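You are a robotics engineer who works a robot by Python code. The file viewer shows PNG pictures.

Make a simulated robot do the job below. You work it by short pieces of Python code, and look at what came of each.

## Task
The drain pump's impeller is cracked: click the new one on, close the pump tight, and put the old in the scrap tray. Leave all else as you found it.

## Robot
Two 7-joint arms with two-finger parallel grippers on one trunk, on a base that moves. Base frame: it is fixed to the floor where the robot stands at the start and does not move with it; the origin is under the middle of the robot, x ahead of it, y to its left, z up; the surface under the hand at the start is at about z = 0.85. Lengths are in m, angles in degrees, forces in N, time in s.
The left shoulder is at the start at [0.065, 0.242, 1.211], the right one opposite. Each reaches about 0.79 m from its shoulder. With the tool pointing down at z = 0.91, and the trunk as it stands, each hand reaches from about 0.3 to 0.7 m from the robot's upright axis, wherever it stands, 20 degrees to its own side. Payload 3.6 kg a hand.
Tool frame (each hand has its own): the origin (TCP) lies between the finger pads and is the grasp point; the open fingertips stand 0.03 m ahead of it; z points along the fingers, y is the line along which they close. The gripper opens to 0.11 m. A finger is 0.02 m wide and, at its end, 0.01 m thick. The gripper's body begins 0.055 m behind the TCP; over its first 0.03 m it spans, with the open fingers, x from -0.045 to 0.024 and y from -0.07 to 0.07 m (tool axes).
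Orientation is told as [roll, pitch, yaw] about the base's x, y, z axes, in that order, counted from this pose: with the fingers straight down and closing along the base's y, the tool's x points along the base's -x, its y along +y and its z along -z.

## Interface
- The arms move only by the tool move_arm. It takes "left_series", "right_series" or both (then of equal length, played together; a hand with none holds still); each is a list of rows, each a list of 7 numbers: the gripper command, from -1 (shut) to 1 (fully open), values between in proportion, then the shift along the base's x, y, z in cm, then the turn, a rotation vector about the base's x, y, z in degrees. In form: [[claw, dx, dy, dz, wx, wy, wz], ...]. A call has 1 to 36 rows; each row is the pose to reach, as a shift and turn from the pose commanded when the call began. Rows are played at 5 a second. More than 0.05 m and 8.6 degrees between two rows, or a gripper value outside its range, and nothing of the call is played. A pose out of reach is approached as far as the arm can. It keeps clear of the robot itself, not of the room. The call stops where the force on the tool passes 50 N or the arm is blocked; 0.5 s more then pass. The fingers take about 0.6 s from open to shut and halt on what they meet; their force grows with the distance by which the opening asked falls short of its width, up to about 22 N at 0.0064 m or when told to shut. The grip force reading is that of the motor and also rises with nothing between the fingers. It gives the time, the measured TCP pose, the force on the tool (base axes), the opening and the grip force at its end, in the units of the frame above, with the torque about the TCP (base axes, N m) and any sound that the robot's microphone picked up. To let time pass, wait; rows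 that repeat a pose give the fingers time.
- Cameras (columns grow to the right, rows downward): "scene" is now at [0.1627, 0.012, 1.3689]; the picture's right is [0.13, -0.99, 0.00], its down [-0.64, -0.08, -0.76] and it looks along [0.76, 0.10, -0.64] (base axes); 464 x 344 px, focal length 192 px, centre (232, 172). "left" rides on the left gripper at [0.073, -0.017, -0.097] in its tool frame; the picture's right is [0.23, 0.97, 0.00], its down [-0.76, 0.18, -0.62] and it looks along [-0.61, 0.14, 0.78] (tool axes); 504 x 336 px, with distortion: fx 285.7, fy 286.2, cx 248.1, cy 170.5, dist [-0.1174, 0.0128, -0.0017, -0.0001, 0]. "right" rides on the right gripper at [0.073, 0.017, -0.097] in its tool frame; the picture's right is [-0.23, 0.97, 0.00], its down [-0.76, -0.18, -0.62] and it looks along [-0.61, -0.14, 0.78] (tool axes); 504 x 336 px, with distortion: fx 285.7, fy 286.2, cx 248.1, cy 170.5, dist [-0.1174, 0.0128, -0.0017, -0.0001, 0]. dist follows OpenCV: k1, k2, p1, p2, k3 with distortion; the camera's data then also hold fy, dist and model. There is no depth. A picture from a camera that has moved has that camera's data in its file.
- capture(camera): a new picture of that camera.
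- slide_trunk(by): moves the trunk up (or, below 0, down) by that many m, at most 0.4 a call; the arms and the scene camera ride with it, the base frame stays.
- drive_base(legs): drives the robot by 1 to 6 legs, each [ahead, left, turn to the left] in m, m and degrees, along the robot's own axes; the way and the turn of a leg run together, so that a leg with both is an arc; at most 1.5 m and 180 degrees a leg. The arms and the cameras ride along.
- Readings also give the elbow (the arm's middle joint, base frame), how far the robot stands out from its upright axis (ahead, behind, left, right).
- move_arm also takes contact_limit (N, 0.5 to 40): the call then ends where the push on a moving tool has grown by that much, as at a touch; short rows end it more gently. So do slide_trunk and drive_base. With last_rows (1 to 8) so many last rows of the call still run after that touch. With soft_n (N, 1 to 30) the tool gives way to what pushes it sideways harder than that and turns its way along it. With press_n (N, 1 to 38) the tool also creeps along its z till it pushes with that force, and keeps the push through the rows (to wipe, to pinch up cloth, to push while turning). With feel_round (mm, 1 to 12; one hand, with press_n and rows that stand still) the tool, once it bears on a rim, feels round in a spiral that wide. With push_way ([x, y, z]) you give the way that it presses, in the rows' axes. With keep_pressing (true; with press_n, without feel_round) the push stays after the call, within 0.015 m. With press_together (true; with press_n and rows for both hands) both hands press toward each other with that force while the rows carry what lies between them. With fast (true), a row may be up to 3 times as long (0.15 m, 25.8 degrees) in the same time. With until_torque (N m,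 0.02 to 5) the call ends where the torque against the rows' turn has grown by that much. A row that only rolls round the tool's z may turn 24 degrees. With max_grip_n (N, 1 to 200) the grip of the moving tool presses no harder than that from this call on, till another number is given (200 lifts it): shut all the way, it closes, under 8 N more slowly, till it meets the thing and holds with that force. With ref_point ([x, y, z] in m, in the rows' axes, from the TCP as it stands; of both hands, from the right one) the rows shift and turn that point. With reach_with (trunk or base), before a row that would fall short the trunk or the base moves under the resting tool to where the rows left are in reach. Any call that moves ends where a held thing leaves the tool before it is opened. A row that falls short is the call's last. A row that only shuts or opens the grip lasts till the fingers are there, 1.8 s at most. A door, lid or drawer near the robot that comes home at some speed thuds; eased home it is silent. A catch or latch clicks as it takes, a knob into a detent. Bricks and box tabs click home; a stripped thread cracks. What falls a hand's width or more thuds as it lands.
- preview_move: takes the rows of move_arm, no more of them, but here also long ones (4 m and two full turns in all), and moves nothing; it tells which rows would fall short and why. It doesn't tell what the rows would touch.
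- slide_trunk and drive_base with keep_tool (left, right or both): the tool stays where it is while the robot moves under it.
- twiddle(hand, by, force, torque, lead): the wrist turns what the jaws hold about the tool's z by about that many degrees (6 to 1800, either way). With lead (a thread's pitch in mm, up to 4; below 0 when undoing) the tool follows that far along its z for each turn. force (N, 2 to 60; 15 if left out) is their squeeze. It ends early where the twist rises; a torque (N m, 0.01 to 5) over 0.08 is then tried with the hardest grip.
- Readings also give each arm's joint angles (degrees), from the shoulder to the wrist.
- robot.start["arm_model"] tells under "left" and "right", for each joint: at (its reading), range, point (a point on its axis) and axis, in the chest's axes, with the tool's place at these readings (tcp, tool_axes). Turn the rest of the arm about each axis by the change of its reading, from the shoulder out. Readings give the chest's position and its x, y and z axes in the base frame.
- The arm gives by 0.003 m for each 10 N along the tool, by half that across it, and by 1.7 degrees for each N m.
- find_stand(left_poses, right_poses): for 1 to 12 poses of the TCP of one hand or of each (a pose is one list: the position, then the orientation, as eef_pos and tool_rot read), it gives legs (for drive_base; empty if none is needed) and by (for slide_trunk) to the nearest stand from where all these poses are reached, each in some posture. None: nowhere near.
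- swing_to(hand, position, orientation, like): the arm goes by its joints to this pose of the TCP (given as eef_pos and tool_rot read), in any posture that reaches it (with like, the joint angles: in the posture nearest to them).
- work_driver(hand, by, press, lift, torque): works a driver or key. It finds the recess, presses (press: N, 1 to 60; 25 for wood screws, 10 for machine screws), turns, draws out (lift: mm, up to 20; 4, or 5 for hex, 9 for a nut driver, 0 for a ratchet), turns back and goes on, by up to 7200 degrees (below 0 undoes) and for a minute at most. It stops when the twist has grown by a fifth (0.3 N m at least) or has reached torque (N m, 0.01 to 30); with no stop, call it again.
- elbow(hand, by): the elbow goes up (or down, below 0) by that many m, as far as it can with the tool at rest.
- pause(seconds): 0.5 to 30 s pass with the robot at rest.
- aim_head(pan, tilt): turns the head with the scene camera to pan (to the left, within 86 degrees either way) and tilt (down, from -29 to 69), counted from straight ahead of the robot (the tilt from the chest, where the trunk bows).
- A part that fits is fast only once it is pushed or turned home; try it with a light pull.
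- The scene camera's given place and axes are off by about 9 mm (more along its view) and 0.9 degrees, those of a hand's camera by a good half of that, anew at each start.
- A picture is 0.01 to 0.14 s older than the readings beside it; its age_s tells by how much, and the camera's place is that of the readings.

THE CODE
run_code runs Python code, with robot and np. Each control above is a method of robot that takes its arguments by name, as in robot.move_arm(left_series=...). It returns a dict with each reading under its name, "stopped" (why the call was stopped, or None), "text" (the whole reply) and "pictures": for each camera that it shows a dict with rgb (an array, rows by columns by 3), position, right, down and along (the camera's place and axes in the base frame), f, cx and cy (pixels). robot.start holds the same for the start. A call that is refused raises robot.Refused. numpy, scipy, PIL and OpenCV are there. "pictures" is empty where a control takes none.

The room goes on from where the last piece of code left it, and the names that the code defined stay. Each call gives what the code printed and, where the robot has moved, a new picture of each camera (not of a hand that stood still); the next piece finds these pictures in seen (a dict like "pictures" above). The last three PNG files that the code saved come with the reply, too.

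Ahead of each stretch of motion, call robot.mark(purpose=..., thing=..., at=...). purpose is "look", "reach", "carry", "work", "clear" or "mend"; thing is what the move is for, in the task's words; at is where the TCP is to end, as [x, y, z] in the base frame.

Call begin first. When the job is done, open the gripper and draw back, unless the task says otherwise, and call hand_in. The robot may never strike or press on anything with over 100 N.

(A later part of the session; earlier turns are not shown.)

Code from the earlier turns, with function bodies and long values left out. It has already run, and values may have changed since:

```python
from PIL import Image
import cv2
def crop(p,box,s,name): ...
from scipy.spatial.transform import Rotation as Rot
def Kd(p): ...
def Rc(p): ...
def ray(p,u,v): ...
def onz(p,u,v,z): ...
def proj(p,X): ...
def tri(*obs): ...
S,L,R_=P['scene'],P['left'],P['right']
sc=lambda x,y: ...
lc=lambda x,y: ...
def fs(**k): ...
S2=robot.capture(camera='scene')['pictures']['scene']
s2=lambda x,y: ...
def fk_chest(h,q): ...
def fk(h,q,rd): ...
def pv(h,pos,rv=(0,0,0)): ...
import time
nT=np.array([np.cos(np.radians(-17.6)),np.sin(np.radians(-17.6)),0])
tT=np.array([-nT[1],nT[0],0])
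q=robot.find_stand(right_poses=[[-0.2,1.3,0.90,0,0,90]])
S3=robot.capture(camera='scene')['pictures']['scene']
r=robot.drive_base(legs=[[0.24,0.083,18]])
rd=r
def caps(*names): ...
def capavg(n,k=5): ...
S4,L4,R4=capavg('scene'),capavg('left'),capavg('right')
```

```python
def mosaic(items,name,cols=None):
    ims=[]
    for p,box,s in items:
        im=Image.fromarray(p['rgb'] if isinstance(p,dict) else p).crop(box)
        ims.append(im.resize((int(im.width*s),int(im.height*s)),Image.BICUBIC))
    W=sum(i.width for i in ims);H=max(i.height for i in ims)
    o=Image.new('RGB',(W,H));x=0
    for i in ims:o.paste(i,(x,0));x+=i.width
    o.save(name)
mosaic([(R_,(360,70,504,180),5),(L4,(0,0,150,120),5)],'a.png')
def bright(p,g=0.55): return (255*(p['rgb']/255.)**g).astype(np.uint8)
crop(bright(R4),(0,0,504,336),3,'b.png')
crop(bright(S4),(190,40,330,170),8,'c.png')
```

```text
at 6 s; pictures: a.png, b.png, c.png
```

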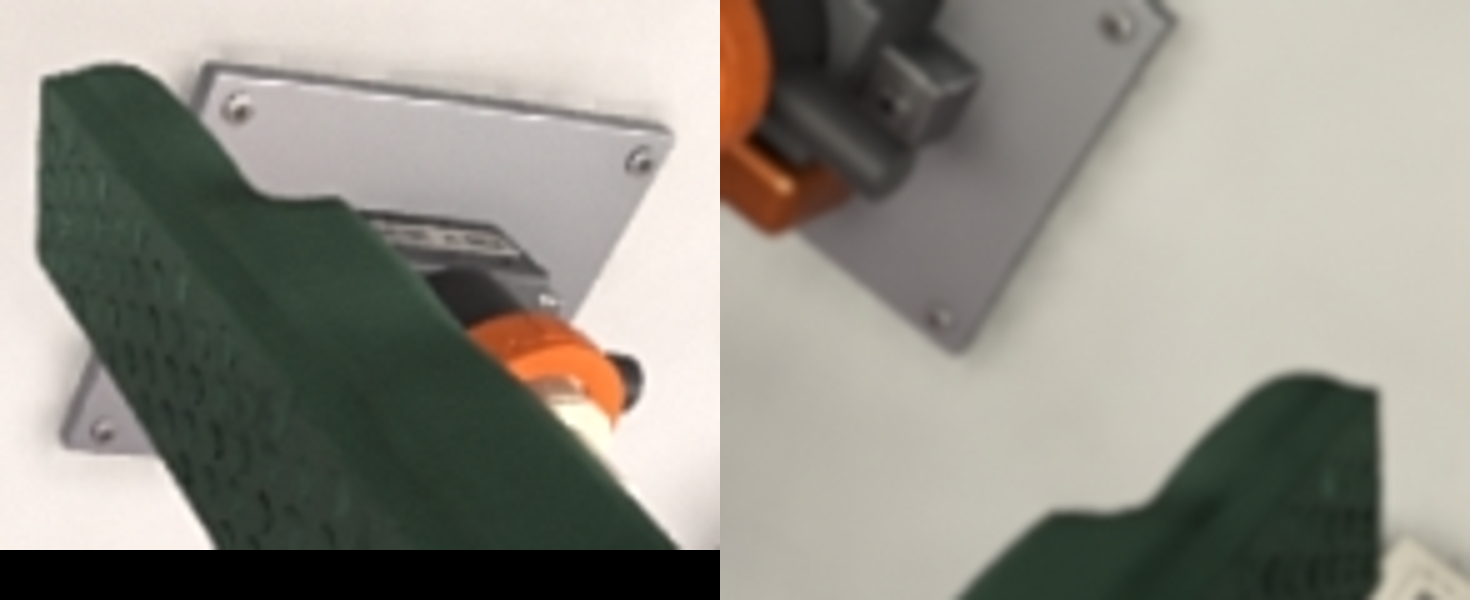

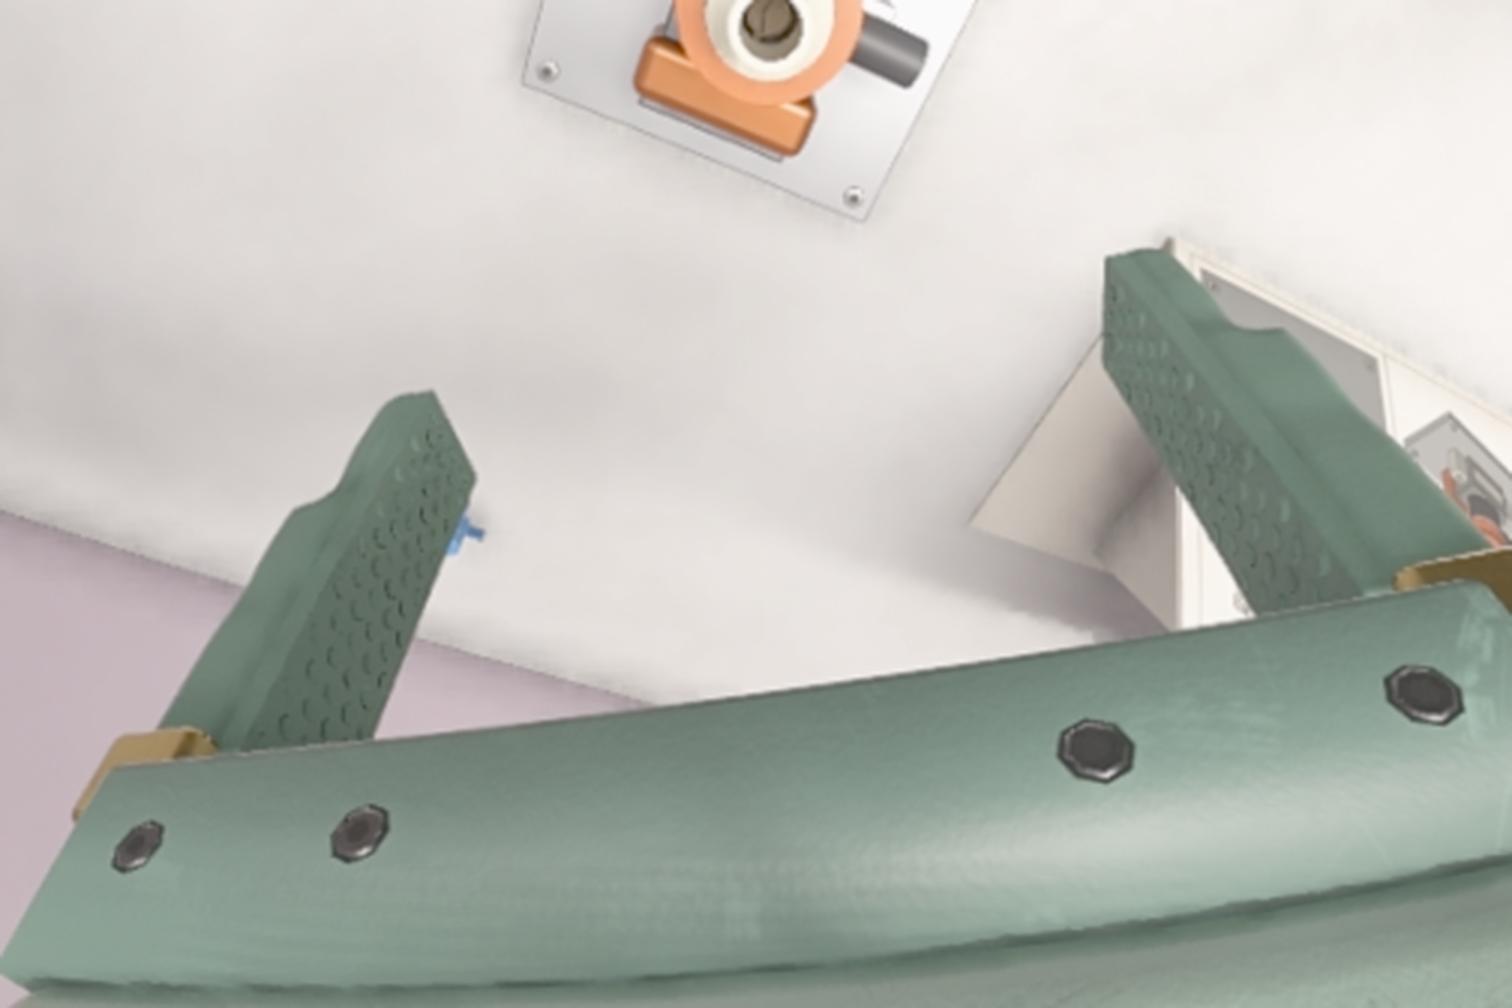

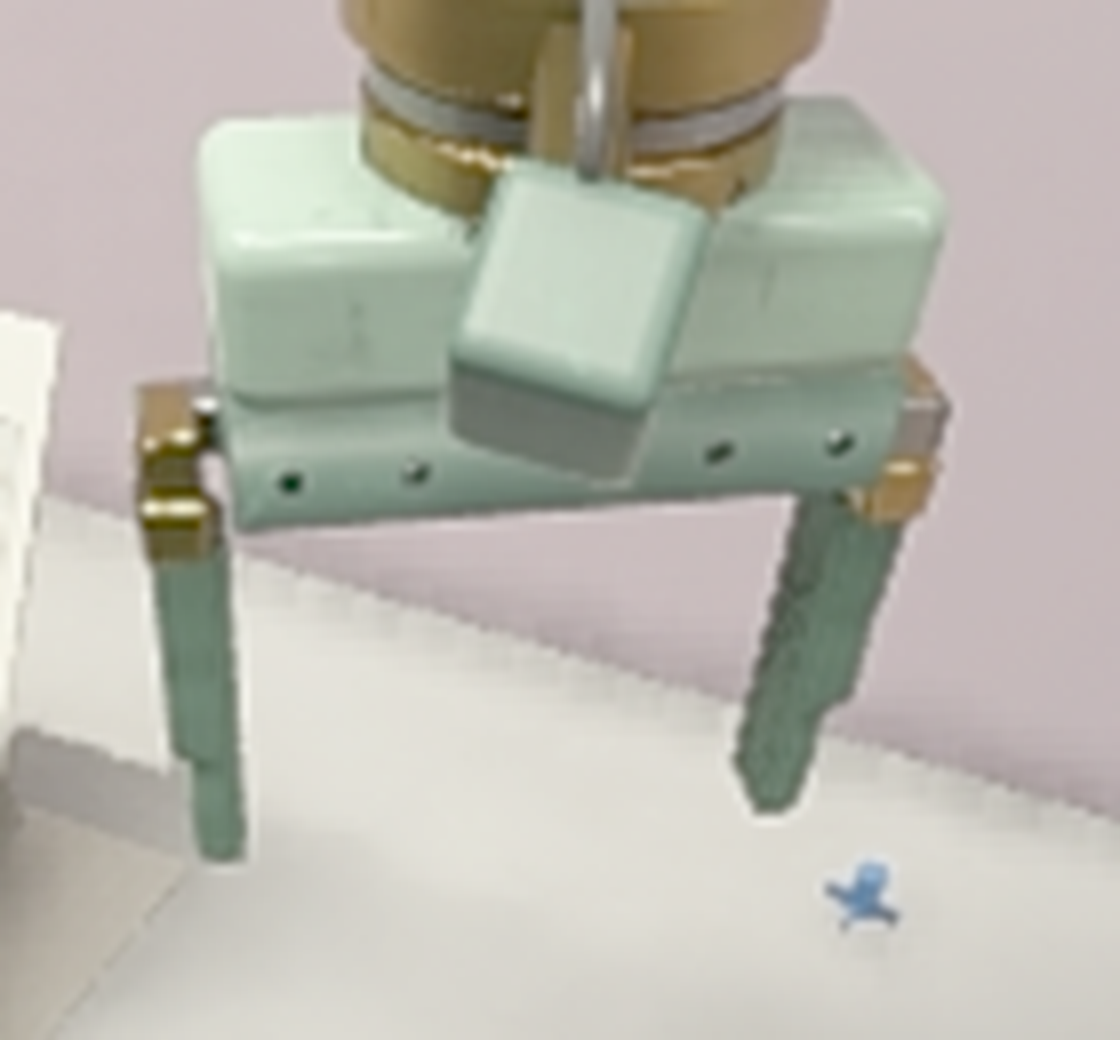

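```python
crop(bright(L4),(0,0,504,336),3,'a.png')
mosaic([(bright(L),(90,55,150,135),8),(bright(L),(340,110,400,190),8),(bright(L4),(340,110,400,190),8)],'b.png')
mosaic([(S2,(170,0,290,110),6),(S3,(110,80,230,200),6)],'c.png')
```

```text
at 6 s; pictures: a.png, b.png, c.png
```

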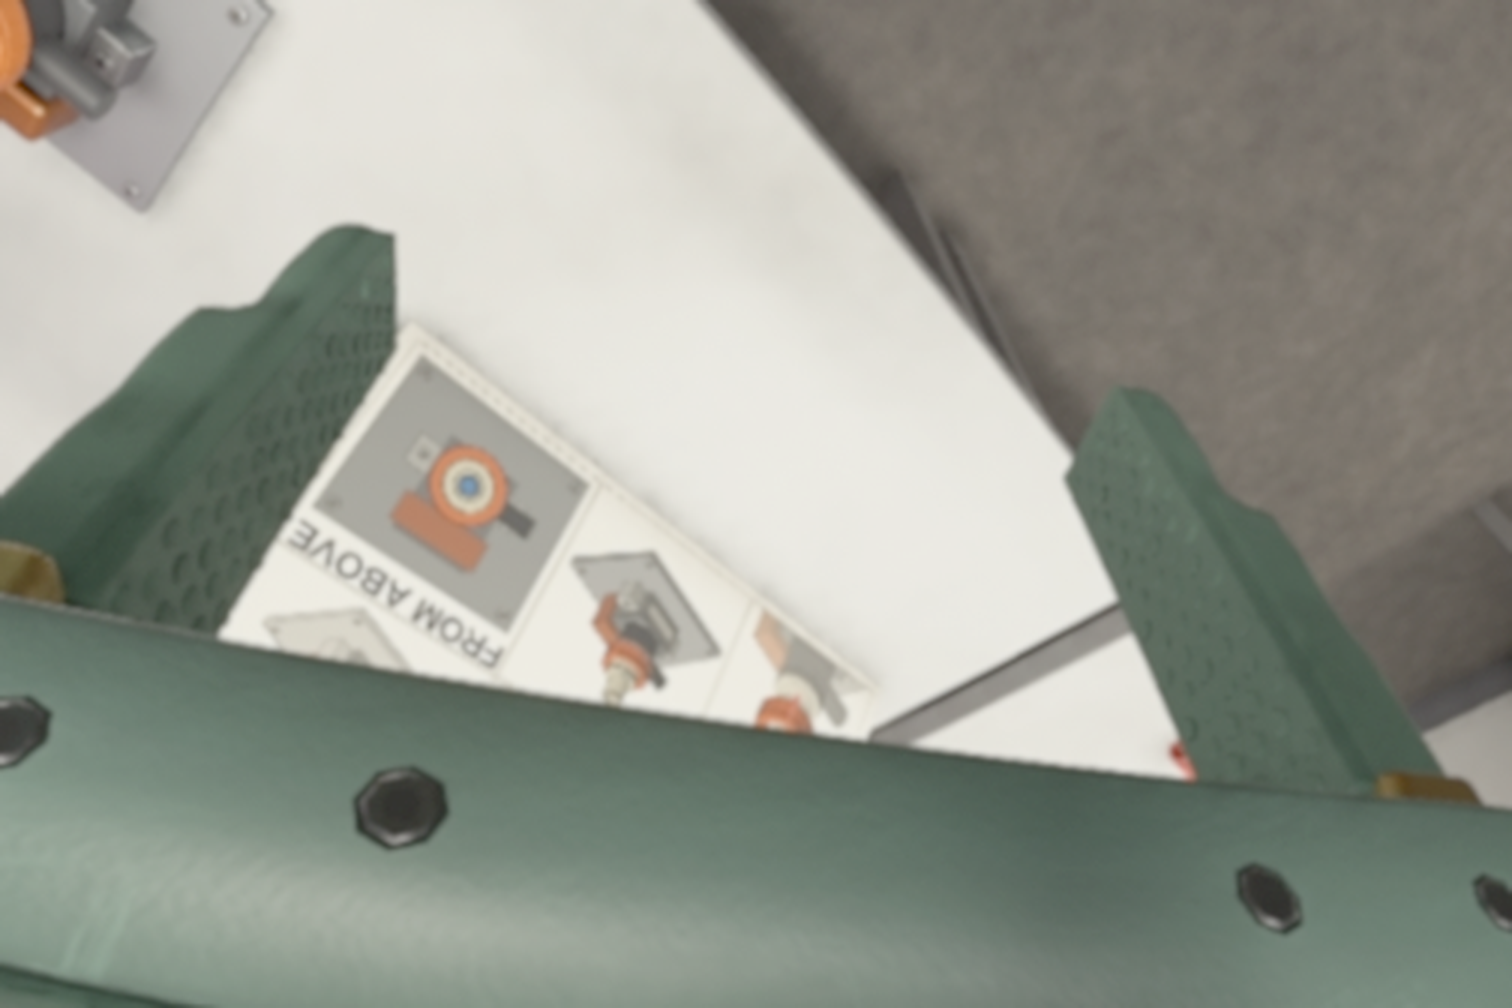

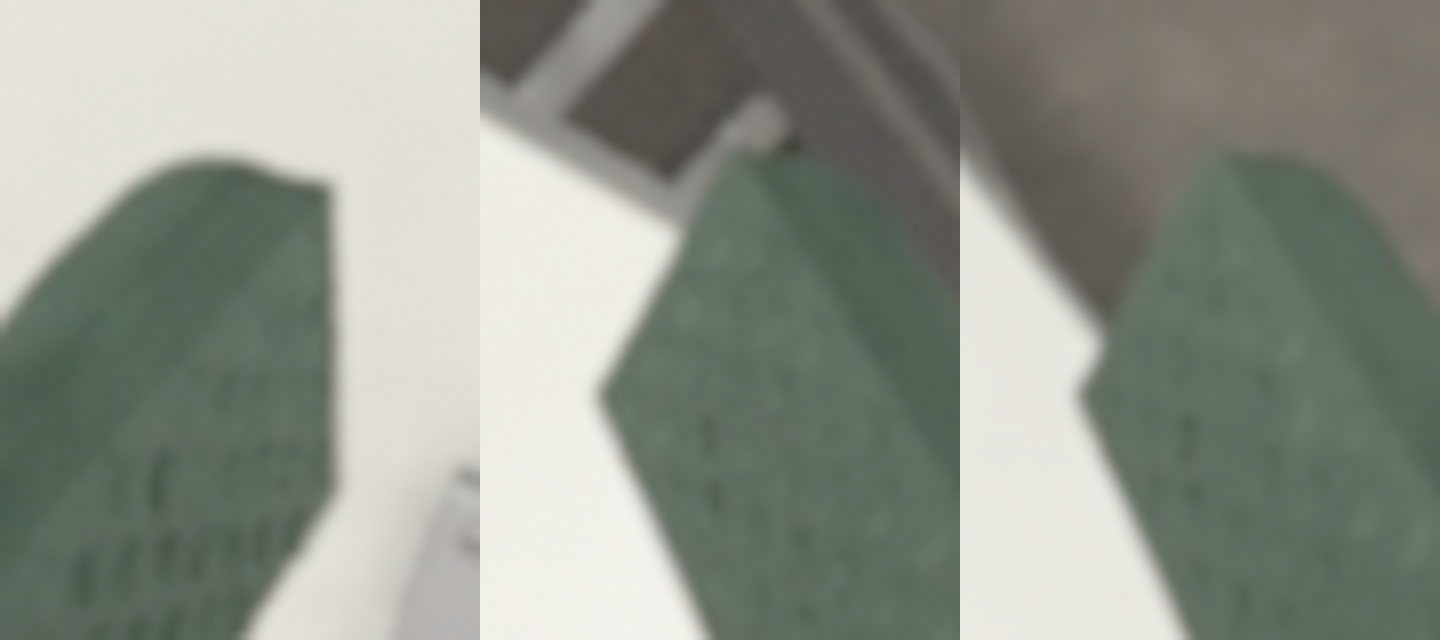

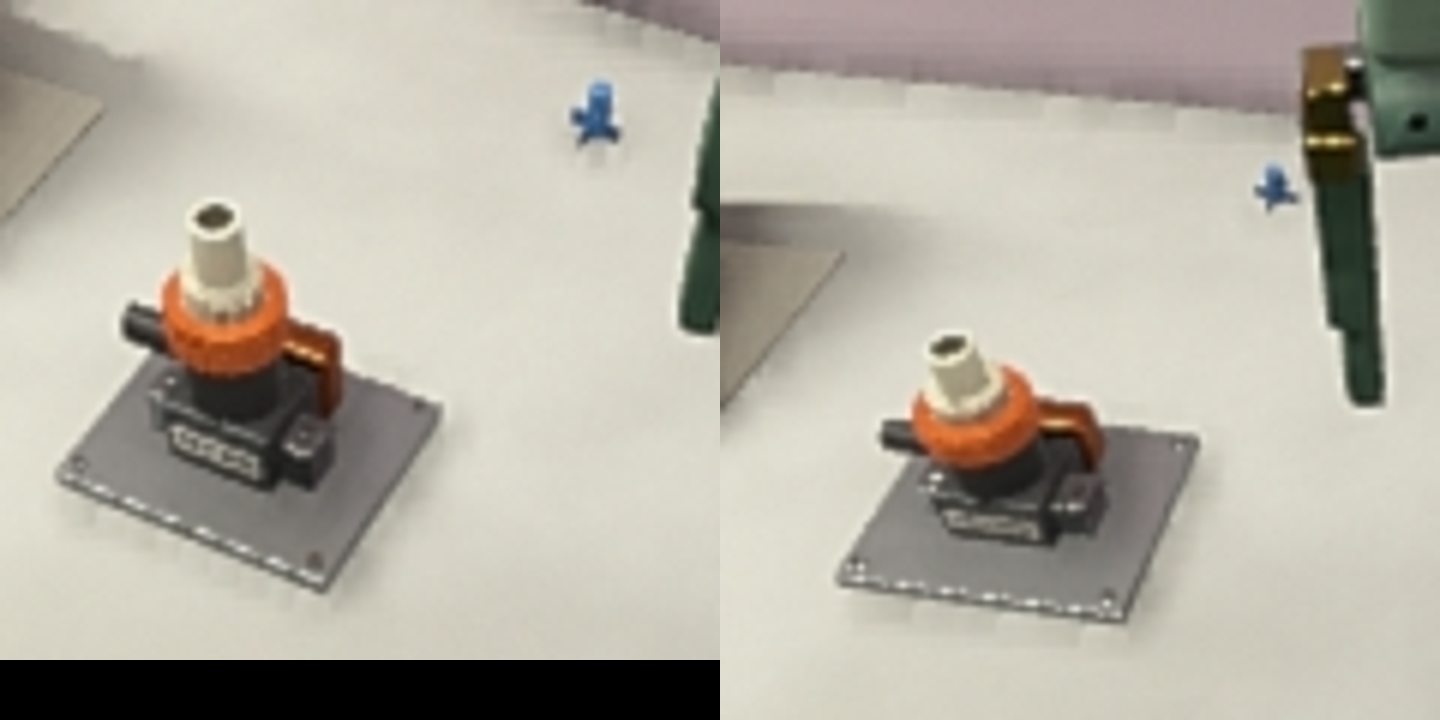

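```python
from scipy.optimize import least_squares
R0=np.diag([-1.,1,-1])
def toolR(rpy): return Rot.from_euler('xyz',rpy,degrees=True).as_matrix()@R0
def pose(rd,h): return np.array(rd[h+'_eef_pos'],float),toolR(rd[h+'_tool_rot'])
def mkcam(p,pos,Rm):
    q=dict(p);q['position']=pos;q['right'],q['down'],q['along']=Rm.T;return q
def intool(p,rd,h):
    t,Rm=pose(rd,h);return mkcam(p,Rm.T@(p['position']-t),Rm.T@Rc(p))
rd4=rd
for p,d,h in[(L,robot.start,'left'),(L4,rd4,'left'),(R_,robot.start,'right'),(R4,rd4,'right')]:
    q=intool(p,d,h);print(q['position'],Rc(q).T.ravel())
LT=intool(L4,rd4,'left');RT=intool(R4,rd4,'right')
def cp(x0,y0,s,ox=0): return lambda x,y:(x0+(x-ox)/s-.5,y0+y/s-.5)
OBS=[]
def add(cam,p,f,sig=0.5,**k):
    for n,v in k.items(): OBS.append((cam,p,n,np.array(f(*v)),sig))
add('right',R4,cp(165,0,7),C=(66,196),D=(860,515),c=(123,163),d=(838,459),sp=(646,62))
add('right',R4,cp(0,0,3),foot=(969,524))
add('right',R_,cp(360,70,5),A=(214,74),B=(673,140),C=(68,449),a=(236,107),b=(640,162),c=(104,431))
add('left',L4,cp(0,0,5,720),D=(957,353),d=(938,317),b=(1115,26),B=(1170,22))
add('left',L,cp(110,100,7),A=(258,108),B=(852,377),C=(115,487),D=(642,699),a=(277,157),b=(800,392),c=(150,488),d=(622,675),sp=(372,748))
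add('scene',S4,cp(195,180,10),A=(670,770),B=(106,472),C=(857,318),D=(350,97),a=(650,710),b=(158,452),c=(810,327),d=(357,125),sp=(503,176))
add('scene',S4,cp(190,40,8),it=(874,871))
add('scene',S2,cp(170,0,6),A=(324,586),B=(55,474),C=(443,404),sp=(214,216),it=(601,87),foot=(105,104))
add('scene',S3,cp(110,80,6,720),A=(1123,615),B=(836,578),C=(1200,437),sp=(948,347),it=(1274,170),foot=(846,252))
add('scene',S,cp(160,130,8),A=(446,686),B=(115,555),C=(589,464),sp=(320,305),it=(740,143),foot=(215,159))
# tool-frame features
add('right',RT,cp(0,0,3),fmn=(433,390),fmf=(476,478),fpn=(1106,258),fpf=(1104,361),s1=(138,846),s2=(360,833),s3=(1096,750),s4=(1424,694))
add('left',LT,cp(90,55,8),fmn=(331,183),fmf=(337,490))
add('left',LT,cp(340,110,8,960),fpn=(1217,146),fpf=(1078,397))
add('left',LT,cp(0,0,3),s2=(401,807),s3=(1269,899))
add('left',LT,cp(0,0,3),sig=1.5,s1=(10,731),s4=(1498,903))
S4T=intool(S4,rd4,'right')
add('scene',S4T,cp(190,40,8),s4=(290,483),s3=(416,472),s2=(720,451),s1=(840,441))
def corr(p,e):
    Rm=Rc(p);return mkcam(p,p['position']+Rm@e[:3],Rm@Rot.from_rotvec(e[3:]).as_matrix())
def model(x):
    E={'scene':x[0:6],'left':x[6:12],'right':x[12:18]}
    cx,cy,cz,th,hl,hw,ins,sz=x[18:26];n=np.array([np.cos(th),np.sin(th),0]);t=np.array([-n[1],n[0],0]);c=np.array([cx,cy,cz])
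    Pt={}
    for k,(i,j) in dict(A=(-1,-1),B=(-1,1),C=(1,-1),D=(1,1)).items():
        Pt[k]=c+i*hl*n+j*hw*t;Pt[k.lower()]=c+i*(hl-ins)*n+j*(hw-ins)*t+[0,0,sz]
    Pt['sp']=x[26:29];Pt['it']=x[29:32];Pt['foot']=x[32:35]
    fw,fy,fz,sx,s_z,sa,sb=x[35:42]
    Pt.update(fmn=[fw,-fy,fz],fmf=[-fw,-fy,fz],fpn=[fw,fy,fz],fpf=[-fw,fy,fz],s1=[sx,-sa,s_z],s2=[sx,-sb,s_z],s3=[sx,sb,s_z],s4=[sx,sa,s_z])
    return E,Pt
def resid(x,show=False):
    E,Pt=model(x);o=[]
    for cam,p,n,uv,sig in OBS:
        e=(proj(corr(p,E[cam]),Pt[n])[0]-uv);o+=list(e/sig)
        if show and np.abs(e).max()>0.8: print(cam,n,e.round(1))
    o+=list(x[0:3]/.009)+list(x[3:6]/.016)
    for k in(6,12):o+=list(x[k:k+3]/.005)+list(x[k+3:k+6]/.009)
    o+=[(x[25]-.001)/.001,(x[35]-.01)/.001,(x[36]-.055)/.0003,(x[37]-.03)/.002]
    return np.array(o)
x0=np.r_[np.zeros(18),.6,.165,.86,-.3,.066,.078,.008,.001,.58,.16,1.,.9,.01,.88,.85,.33,.855,.01,.055,.03,.024,-.063,.045,.025]
sol=least_squares(resid,x0,x_scale=.01);xs=sol.x;resid(xs,True)
sd=np.sqrt(np.diag(np.linalg.inv(sol.jac.T@sol.jac)))
print(sol.cost,len(sol.fun));E,Pt=model(xs);print(E);print(xs[18:]);print(sd[18:])
```

```text
[ 0.0717 -0.0179 -0.0961] [ 0.2269  0.9739  0.0009 -0.7616  0.1781 -0.6231 -0.607   0.1407  0.782 ]
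[ 0.0729 -0.018  -0.0966] [ 0.2265  0.9741 -0.0012 -0.7625  0.1764 -0.6224 -0.6061  0.1419  0.7826]
[ 0.0737  0.0161 -0.0971] [-0.2268  0.9739 -0.0024 -0.7615 -0.1789 -0.6229 -0.6072 -0.1394  0.7823]
[ 0.0749  0.0182 -0.0976] [-0.2283  0.9735  0.0005 -0.7608 -0.1781 -0.624  -0.6076 -0.1428  0.7814]
right B [ 0.1 -0.9]
left b [ 0.8 -0.2]
left s1 [-1.9  0.9]
36.53623604691194 168
{'scene': array([ 0.0074,  0.0084,  0.0106, -0.0114, -0.0075, -0.012 ]), 'left': array([-0.0008,  0.0029,  0.0127, -0.0117, -0.0064,  0.0017]), 'right': array([-0.0032,  0.0043,  0.0048, -0.0064,  0.0002, -0.0143])}
[ 0.6116  0.1628  0.8586 -0.2902  0.0666  0.0792  0.0092  0.0024  0.6042
  0.1653  0.9785  0.9031  0.0154  0.8738  0.8716  0.3162  0.8515  0.0094
  0.0555  0.0271  0.0228 -0.0659  0.0453  0.0249]
[0.0008 0.0004 0.0018 0.0018 0.0002 0.0002 0.0002 0.0005 0.0006 0.0004
 0.0019 0.0062 0.0013 0.0047 0.0037 0.0019 0.0043 0.0001 0.0003 0.0016
 0.0004 0.0016 0.0004 0.0002]
at 6 s; pictures: none, as the robot has not moved
```

```python
def mount(h):
    s=1 if h=='right' else -1;a=np.radians(13.15)*s;t=np.radians(38.46)
    rad=np.array([np.cos(a),np.sin(a),0]);right=np.array([-np.sin(a),np.cos(a),0]);along=-rad*np.sin(t)+np.array([0,0,np.cos(t)])
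    return rad*0.075+[0,0,-0.097],np.array([right,np.cross(along,right),along]).T
def tcp_from_cam(p,h):
    m,M=mount(h);Rm=Rot.from_matrix(Rc(p)@M.T).as_matrix();return p['position']-Rm@m,Rm
def rpy(Rm): return Rot.from_matrix(Rm@R0.T).as_euler('xyz',degrees=True)
for p,h in[(L,'left'),(R_,'right'),(L4,'left'),(R4,'right')]:
    t,Rm=tcp_from_cam(p,h);print(t,rpy(Rm))
LT.update(mkcam(LT,*mount('left')));RT.update(mkcam(RT,*mount('right')))
t,Rm=tcp_from_cam(R4,'right');S4T.update(mkcam(S4,Rm.T@(S4['position']-t),Rm.T@Rc(S4)))
sol=least_squares(resid,x0,x_scale=.01);xs=sol.x;resid(xs,True)
print(sol.cost,len(sol.fun));E,Pt=model(xs);print(E);print(xs[18:])
def circ(c,r,z,n=72):
    a=np.linspace(0,2*np.pi,n+1);return np.c_[c[0]+r*np.cos(a),c[1]+r*np.sin(a),np.full(n+1,z)]
def overlay(p,cam,box,s,curves,g=1):
    im=Image.fromarray(bright(p,g)).crop(box);im=np.array(im.resize((int(im.width*s),int(im.height*s)),Image.BICUBIC))
    q=corr(p,E[cam]);cols=[(0,255,0),(0,255,255),(255,0,255),(0,0,255),(255,255,0),(255,0,0)]
    for i,cu in enumerate(curves):
        uv=(proj(q,cu)+.5-np.array(box[:2]))*s-.5
        cv2.polylines(im,[np.round(uv*16).astype(np.int32)],False,cols[i%6],1,cv2.LINE_AA,4)
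    return im
def hcat(ims,name):
    H=max(i.shape[0] for i in ims);Image.fromarray(np.hstack([np.pad(i,((0,H-i.shape[0]),(0,0),(0,0))) for i in ims])).save(name)
AX=Pt['sp'][:2].copy();zt=Pt['sp'][2]
cs=[circ(AX,.0125,zt),circ(AX,.029,zt-.036),circ(AX,.029,zt-.052),circ(AX,.018,zt-.026)]
hcat([overlay(L,'left',(135,150,215,220),9,cs),overlay(R_,'right',(425,110,504,180),9,cs)],'a.png')
hcat([overlay(S4,'scene',(215,185,275,240),11,cs),overlay(R4,'right',(205,0,315,60),7,cs)],'b.png')
```

```text
[0.3356 0.2386 1.1848] [-0.0307  0.0053  0.0668]
[ 0.4024 -0.0862  1.1423] [ 0.0185 -0.001   0.041 ]
[0.4694 0.4521 1.1862] [-0.1225 -0.0199 18.4384]
[0.6344 0.166  1.1433] [-0.0625 -0.0437 18.3539]
right B [ 0.1 -0.8]
left b [ 0.8 -0.4]
left s1 [-1.8  0.9]
34.301923669834345 168
{'scene': array([ 0.0063,  0.009 ,  0.0101, -0.0119, -0.006 , -0.0119]), 'left': array([-0.0019,  0.0026,  0.0135, -0.0104, -0.0048,  0.0035]), 'right': array([-0.0023,  0.0031,  0.0036, -0.0072, -0.002 , -0.0142])}
[ 0.6105  0.1629  0.8585 -0.2915  0.0664  0.0792  0.0092  0.0024  0.6027
  0.1654  0.9786  0.9018  0.0153  0.8738  0.8714  0.3164  0.8506  0.0093
  0.0553  0.0273  0.0224 -0.0655  0.0453  0.0249]
at 6 s; pictures: a.png, b.png
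```

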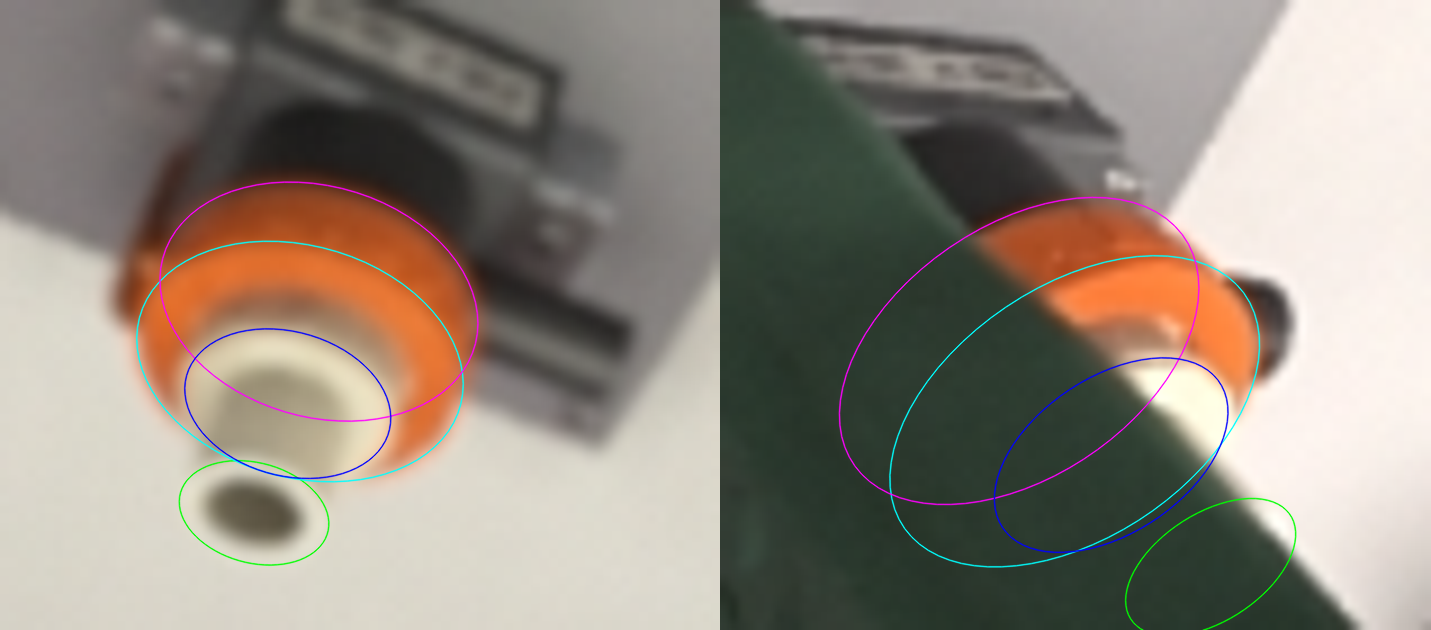

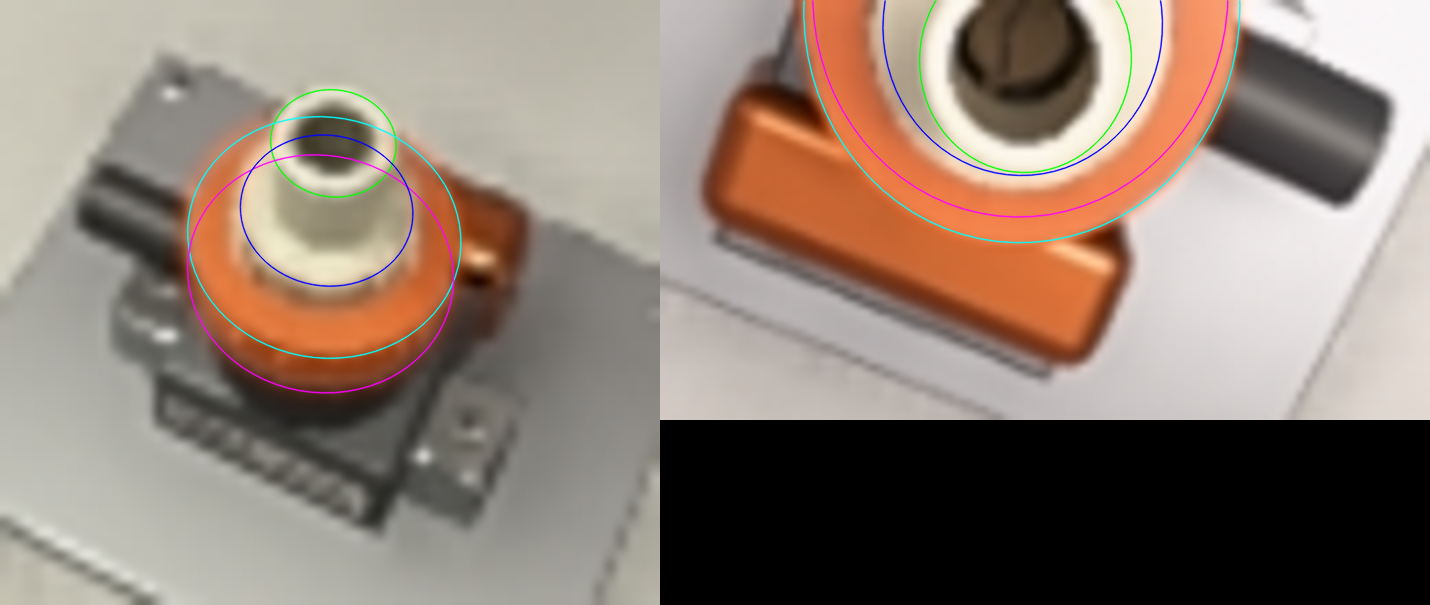

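```python
def here(h):
    p=robot.capture(camera=h)['pictures'][h];return tcp_from_cam(p,h)
def claw(w): return float(np.clip(2*w/0.11-1,-1,1))
def brief(r,hs=('right',)):
    print('t',r['clock'],'stopped',r['stopped'])
    for h in hs: print(h,*[f"{k}={r[h+'_'+k]}" for k in('eef_pos','tool_rot','wrist_force','ft_torque','gripper_width','grasp_force','joint angles','elbow')])
    known=set(robot.start.keys())
    for k in r:
        if k not in known: print('  ',k,':',r[k])
def plan(h,wps,w0,w1,dyaw=0,n=None,vmax=.035,wmax=8.0,start=None,level=True,gspan=(0,1),yspan=(0,1),rnd=.03):
    """smooth path through waypoints (corners rounded), yaw change dyaw, tool levelled"""
    p0,Rm=start if start is not None else here(h)
    pts=[np.array(p0,float)]+[np.array(w,float) for w in wps];path=[pts[0]]
    for i in range(1,len(pts)-1):
        a,b,c=pts[i-1:i+2];la,lb=np.linalg.norm(b-a),np.linalg.norm(c-b)
        u=b+(a-b)*min(rnd/la,.5);v=b+(c-b)*min(rnd/lb,.5)
        for t in np.linspace(0,1,12):path.append((1-t)**2*u+2*t*(1-t)*b+t*t*v)
    path.append(pts[-1]);path=np.array(path)
    s=np.r_[0,np.cumsum(np.linalg.norm(np.diff(path,axis=0),axis=1))];Ltot=max(s[-1],1e-9)
    def prof(n):
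        k=np.arange(n)+.5;v=np.minimum(1,np.minimum(k,n-k)/2.);return np.cumsum(v)/v.sum()
    sub=lambda f,sp:np.clip((f-sp[0])/(sp[1]-sp[0]),0,1)
    if n is None:
        n=2
        while np.diff(np.r_[0,prof(n)]).max()*Ltot>vmax or np.diff(np.r_[0,sub(prof(n),yspan)]).max()*abs(dyaw)>wmax:n+=1
    e=rpy(Rm);rows=[]
    for f in prof(n):
        p=np.array([np.interp(f*Ltot,s,path[:,i]) for i in range(3)])
        k=(1-f) if level else 1
        Rt=toolR([e[0]*k,e[1]*k,e[2]+dyaw*sub(f,yspan)])
        rv=Rot.from_matrix(Rt@Rm.T).as_rotvec(degrees=True)
        rows.append([claw(w0+(w1-w0)*sub(f,gspan)),*((p-p0)*100),*rv])
    return [[float(x) for x in r] for r in rows]
rows=plan('right',[[AX[0],AX[1],1.035]],.11,.11,dyaw=-140)
print(len(rows),robot.preview_move(right_series=rows)['text'])
robot.mark(purpose='reach',thing="the pump's orange collar",at=[AX[0],AX[1],0.957])
r=robot.move_arm(right_series=rows);brief(r)
R5=capavg('right');t,Rm=tcp_from_cam(R5,'right');print(t,rpy(Rm))
hcat([overlay(R5,'right',(0,0,504,336),3,cs)],'a.png')
```

```text
20 every row is in reach
t 10.4 stopped None
right eef_pos=[0.6056, 0.1651, 1.0345] tool_rot=[0.0, -0.2, -121.8] wrist_force=[0.4, 0.2, 0.1] ft_torque=[0.01, -0.01, 0.02] gripper_width=0.1098 grasp_force=0.1 joint angles=[86.2, 27.2, -76.2, 120.3, -140.0, 128.5, 5.7] elbow=[0.6786, -0.1118, 1.1616]
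   right joints allow a turn about the tool's z of : [180.0, -190.0]
[0.6043 0.1638 1.0342] [  -0.0182   -0.281  -121.6609]
at 10 s; pictures: scene, right, a.png
```

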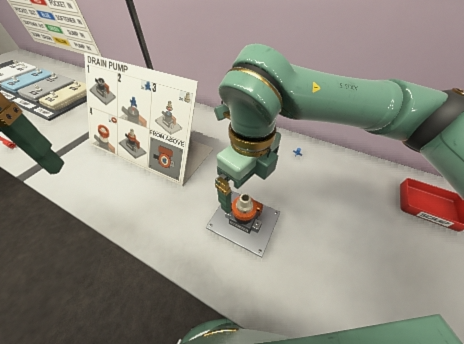

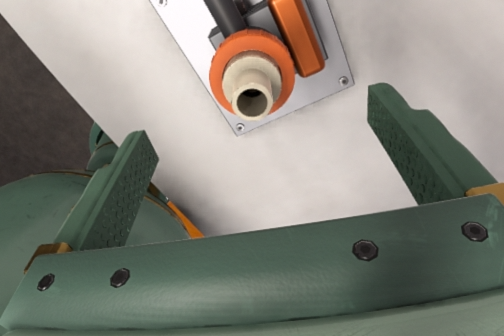

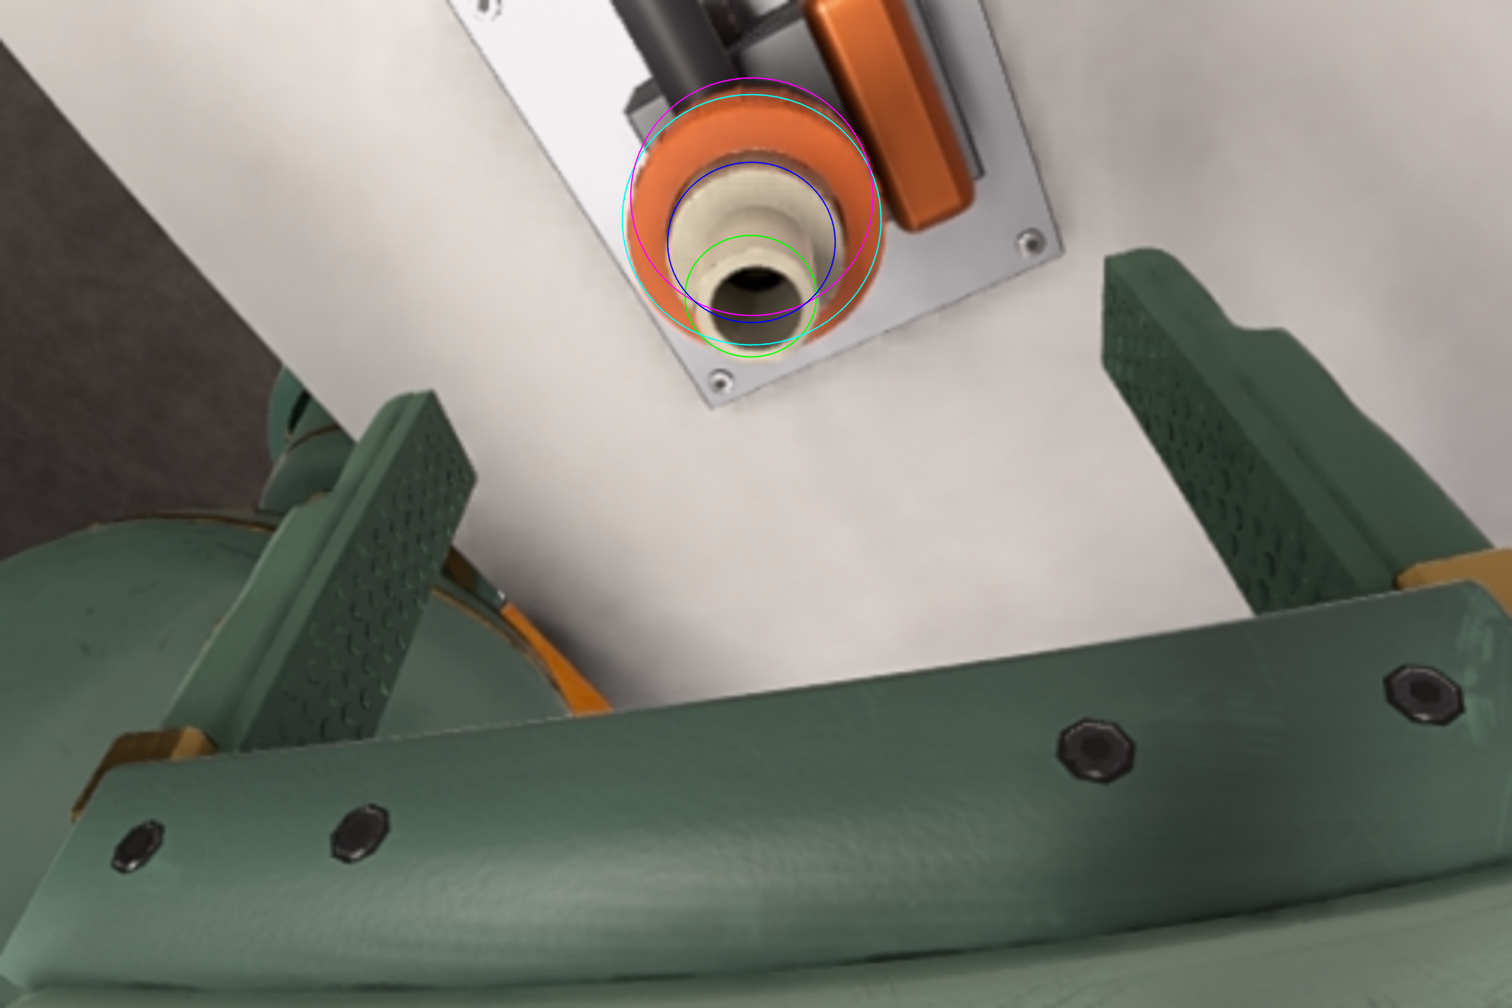

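```python
print(r['text']);rd5=r
p,Rm,_=fk('right',r['right_joint angles'],r);print('fk',p,rpy(Rm))
p,Rm,_=fk('right',rd4['right_joint angles'],rd4);print('fk4',p,rpy(Rm))
S5=capavg('scene');print(S4['position'],S5['position'],S4['along'],S5['along'])
L5=capavg('left',1);print(L4['position'],L5['position'],L4['along'],L5['along'])
crop(R5,(140,0,370,150),6,'a.png')
```

```text
clock: 10.4
left_eef_pos: [0.4694, 0.4531, 1.1862]
left_tool_rot: [-0.2, 0.0, 18.5]
left_wrist_force: [0.9, 0.0, -0.7]
left_ft_torque: [0.0, 0.01, -0.01]
left_gripper_width: 0.11
left_grasp_force: 0.0
left_joint angles: [113.3, 58.5, -72.6, 128.0, -115.9, 138.8, -157.6]
left_elbow: [0.3039, 0.6657, 1.2721]
right_eef_pos: [0.6056, 0.1651, 1.0345]
right_tool_rot: [0.0, -0.2, -121.8]
right_wrist_force: [0.4, 0.2, 0.1]
right_ft_torque: [0.01, -0.01, 0.02]
right_gripper_width: 0.1098
right_grasp_force: 0.1
right_joint angles: [86.2, 27.2, -76.2, 120.3, -140.0, 128.5, 5.7]
right_elbow: [0.6786, -0.1118, 1.1616]
right joints allow a turn about the tool's z of: [180.0, -190.0]
trunk travel left (down, up): [-0.326, 0.437]
robot x, y, heading: [0.2271, 0.1178, 18.4]
stands out: [0.466, 0.283, 0.561, 0.423]
chest position: [0.2707, 0.1339, 1.2148]
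chest axes: [[0.9416, 0.3131, -0.1241], [-0.3155, 0.9489, 0.0], [0.1177, 0.0391, 0.9923]]
head pan, tilt: [-8.1, 49.9]
fk [0.6056 0.1638 1.0344] [   0.0139   -0.1509 -121.8389]
fk4 [0.6354 0.1649 1.1431] [-0.0023  0.0978 18.3777]
[0.3761 0.1572 1.3535] [0.376  0.1573 1.3549] [ 0.6333  0.1153 -0.7653] [ 0.6329  0.115  -0.7656]
[0.4054 0.413  1.2832] [0.4059 0.4133 1.283 ] [ 0.5306  0.3243 -0.7831] [ 0.5304  0.3241 -0.7834]
at 10 s; pictures: a.png
```

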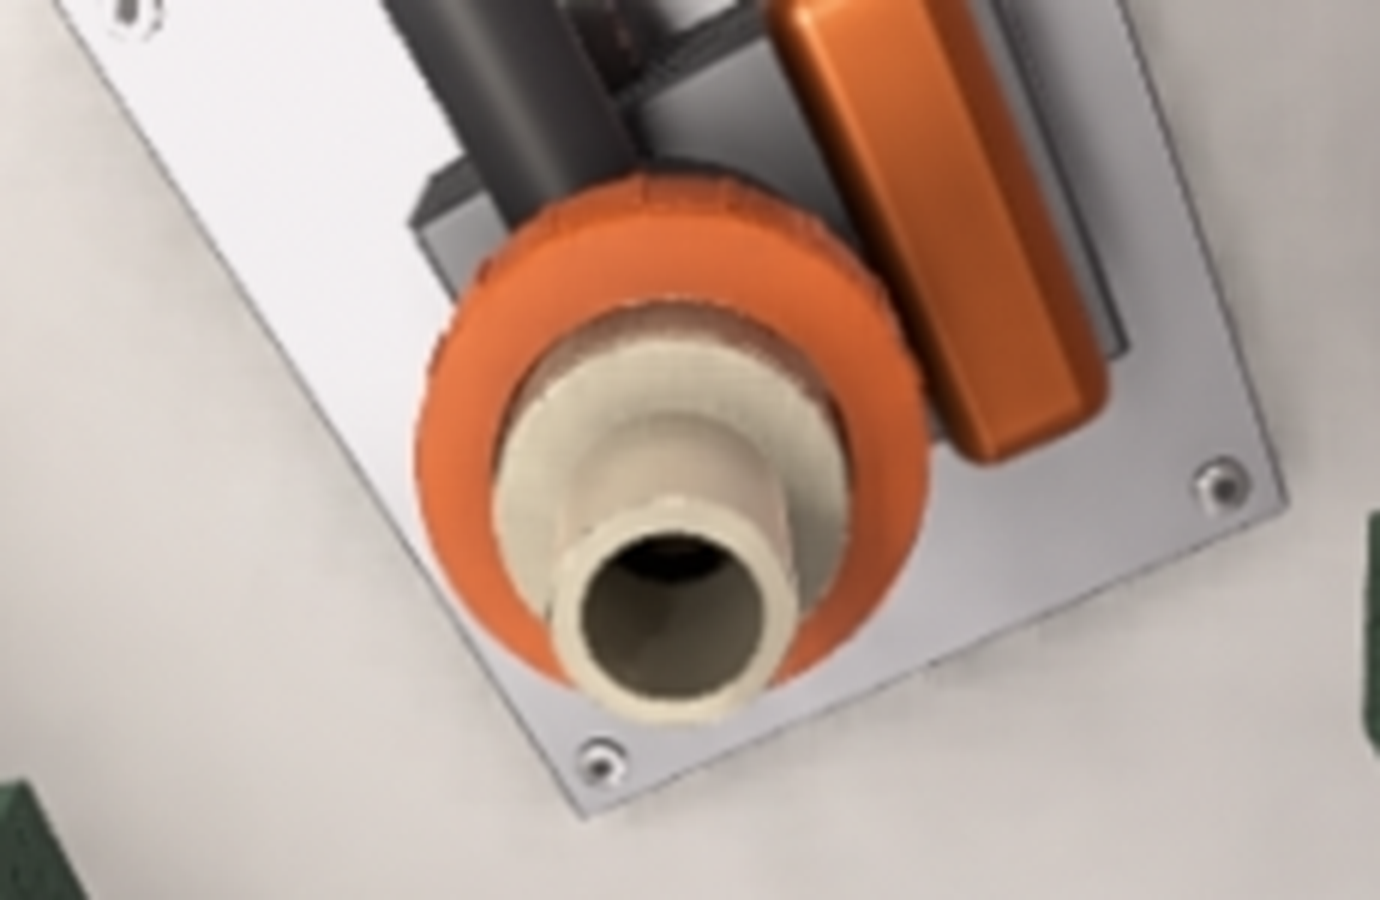

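```python
add('right',R5,cp(140,0,6),A=(584,819),C=(1287,507),a=(601,764),c=(1222,485),b=(131,13),sp=(673,616))
sol=least_squares(resid,xs,x_scale=.01);xs=sol.x;resid(xs,True)
print(sol.cost,len(sol.fun));E,Pt=model(xs);print(E);print(xs[18:])
AX=Pt['sp'][:2].copy();zt=Pt['sp'][2]
def fitcirc(p,cam,pts,ax=None,z=None,r=None,z0=.94,r0=.02):
    q=corr(p,E[cam])
    def un(x): return (np.array(ax) if ax is not None else x[:2]),(z if z is not None else x[2]),(r if r is not None else x[3])
    c0=np.mean([onz(q,*u,z if z is not None else z0)[:2] for u in pts],0)
    def f(x):
        c,zz,rr=un(x);return [np.linalg.norm(onz(q,*u,zz)[:2]-c)-rr for u in pts]
    s=least_squares(f,np.r_[c0,z0,r0],x_scale=.01,ftol=1e-14,gtol=1e-14);c,zz,rr=un(s.x);return c.round(4),round(zz,4),round(rr,4),round(float(np.abs(s.fun).max()),4)
f=cp(140,0,6)
print('ring top',fitcirc(R5,'right',[f(*u) for u in[(417,460),(930,470),(670,212),(480,625),(860,625),(500,280),(850,285)]],ax=AX))
print('ring hole',fitcirc(R5,'right',[f(*u) for u in[(670,299),(492,470),(852,470),(545,350),(800,352)]],ax=AX))
print('ring bottom',fitcirc(R5,'right',[f(*u) for u in[(670,172),(600,183),(745,181)]],ax=AX,r=.029))
print('shoulder',fitcirc(R5,'right',[f(*u) for u in[(670,338),(494,510),(851,510),(530,610),(815,612)]],ax=AX))
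print('spout',fitcirc(R5,'right',[f(*u) for u in[(672,502),(552,620),(795,620),(673,727)]],ax=AX))
```

```text
right sp [-0.9  0.3]
right B [ 0.4 -0.9]
left b [ 0.8 -0.7]
right fpf [0.2 0.8]
left s1 [-1.6  0.9]
45.7216723544796 180
{'scene': array([ 0.0059,  0.009 ,  0.0092, -0.0129, -0.0041, -0.0119]), 'left': array([-0.0016,  0.0026,  0.0129, -0.0094, -0.0067,  0.0043]), 'right': array([-0.0023,  0.0031,  0.003 , -0.0057, -0.0037, -0.0143])}
[ 0.6094  0.162   0.8593 -0.2909  0.0666  0.0791  0.0092  0.0023  0.6022
  0.1644  0.979   0.9008  0.0141  0.8741  0.8707  0.3154  0.8504  0.0094
  0.0557  0.0279  0.0228 -0.0659  0.0454  0.0249]
ring top (array([0.6022, 0.1644]), np.float64(0.9446), np.float64(0.0286), 0.0005)
ring hole (array([0.6022, 0.1644]), np.float64(0.9453), np.float64(0.0201), 0.0003)
ring bottom (array([0.6022, 0.1644]), np.float64(0.9266), 0.029, 0.0002)
shoulder (array([0.6022, 0.1644]), np.float64(0.9555), np.float64(0.0191), 0.0004)
spout (array([0.6022, 0.1644]), np.float64(0.9801), np.float64(0.0116), 0.0005)
at 10 s; pictures: none, as the robot has not moved
```

```python
rows=plan('right',[[AX[0],AX[1],0.958]],.11,.075,dyaw=-135)
print(len(rows),robot.preview_move(right_series=rows)['text'])
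robot.mark(purpose='reach',thing="the pump's orange collar",at=[AX[0],AX[1],0.958])
r=robot.move_arm(right_series=rows);brief(r);rd6=r
R6=capavg('right');t,Rm=tcp_from_cam(R6,'right');print(t,rpy(Rm))
p,Rm,_=fk('right',r['right_joint angles'],r);print('fk',p,rpy(Rm))
cs=[circ(AX,.0116,.980),circ(AX,.0286,.9446),circ(AX,.029,.9266),circ(AX,.0191,.9555)]
hcat([overlay(R6,'right',(100,0,420,240),5,cs)],'a.png')
```

```text
19 every row is in reach
t 14.6 stopped None
right eef_pos=[0.6025, 0.1669, 0.9583] tool_rot=[0.3, 0.6, 103.3] wrist_force=[0.0, 0.5, 0.4] ft_torque=[0.0, 0.01, 0.0] gripper_width=0.077 grasp_force=0.1 joint angles=[76.8, 27.3, -80.5, 119.3, -148.3, 122.8, 141.8] elbow=[0.6611, -0.1138, 1.1146]
   right joints allow a turn about the tool's z of : [40.0, -340.0]
[0.6014 0.166  0.9585] [  0.1643   0.2998 103.4038]
fk [0.6014 0.1659 0.9589] [  0.1276   0.4122 103.3688]
at 15 s; pictures: scene, right, a.png
```

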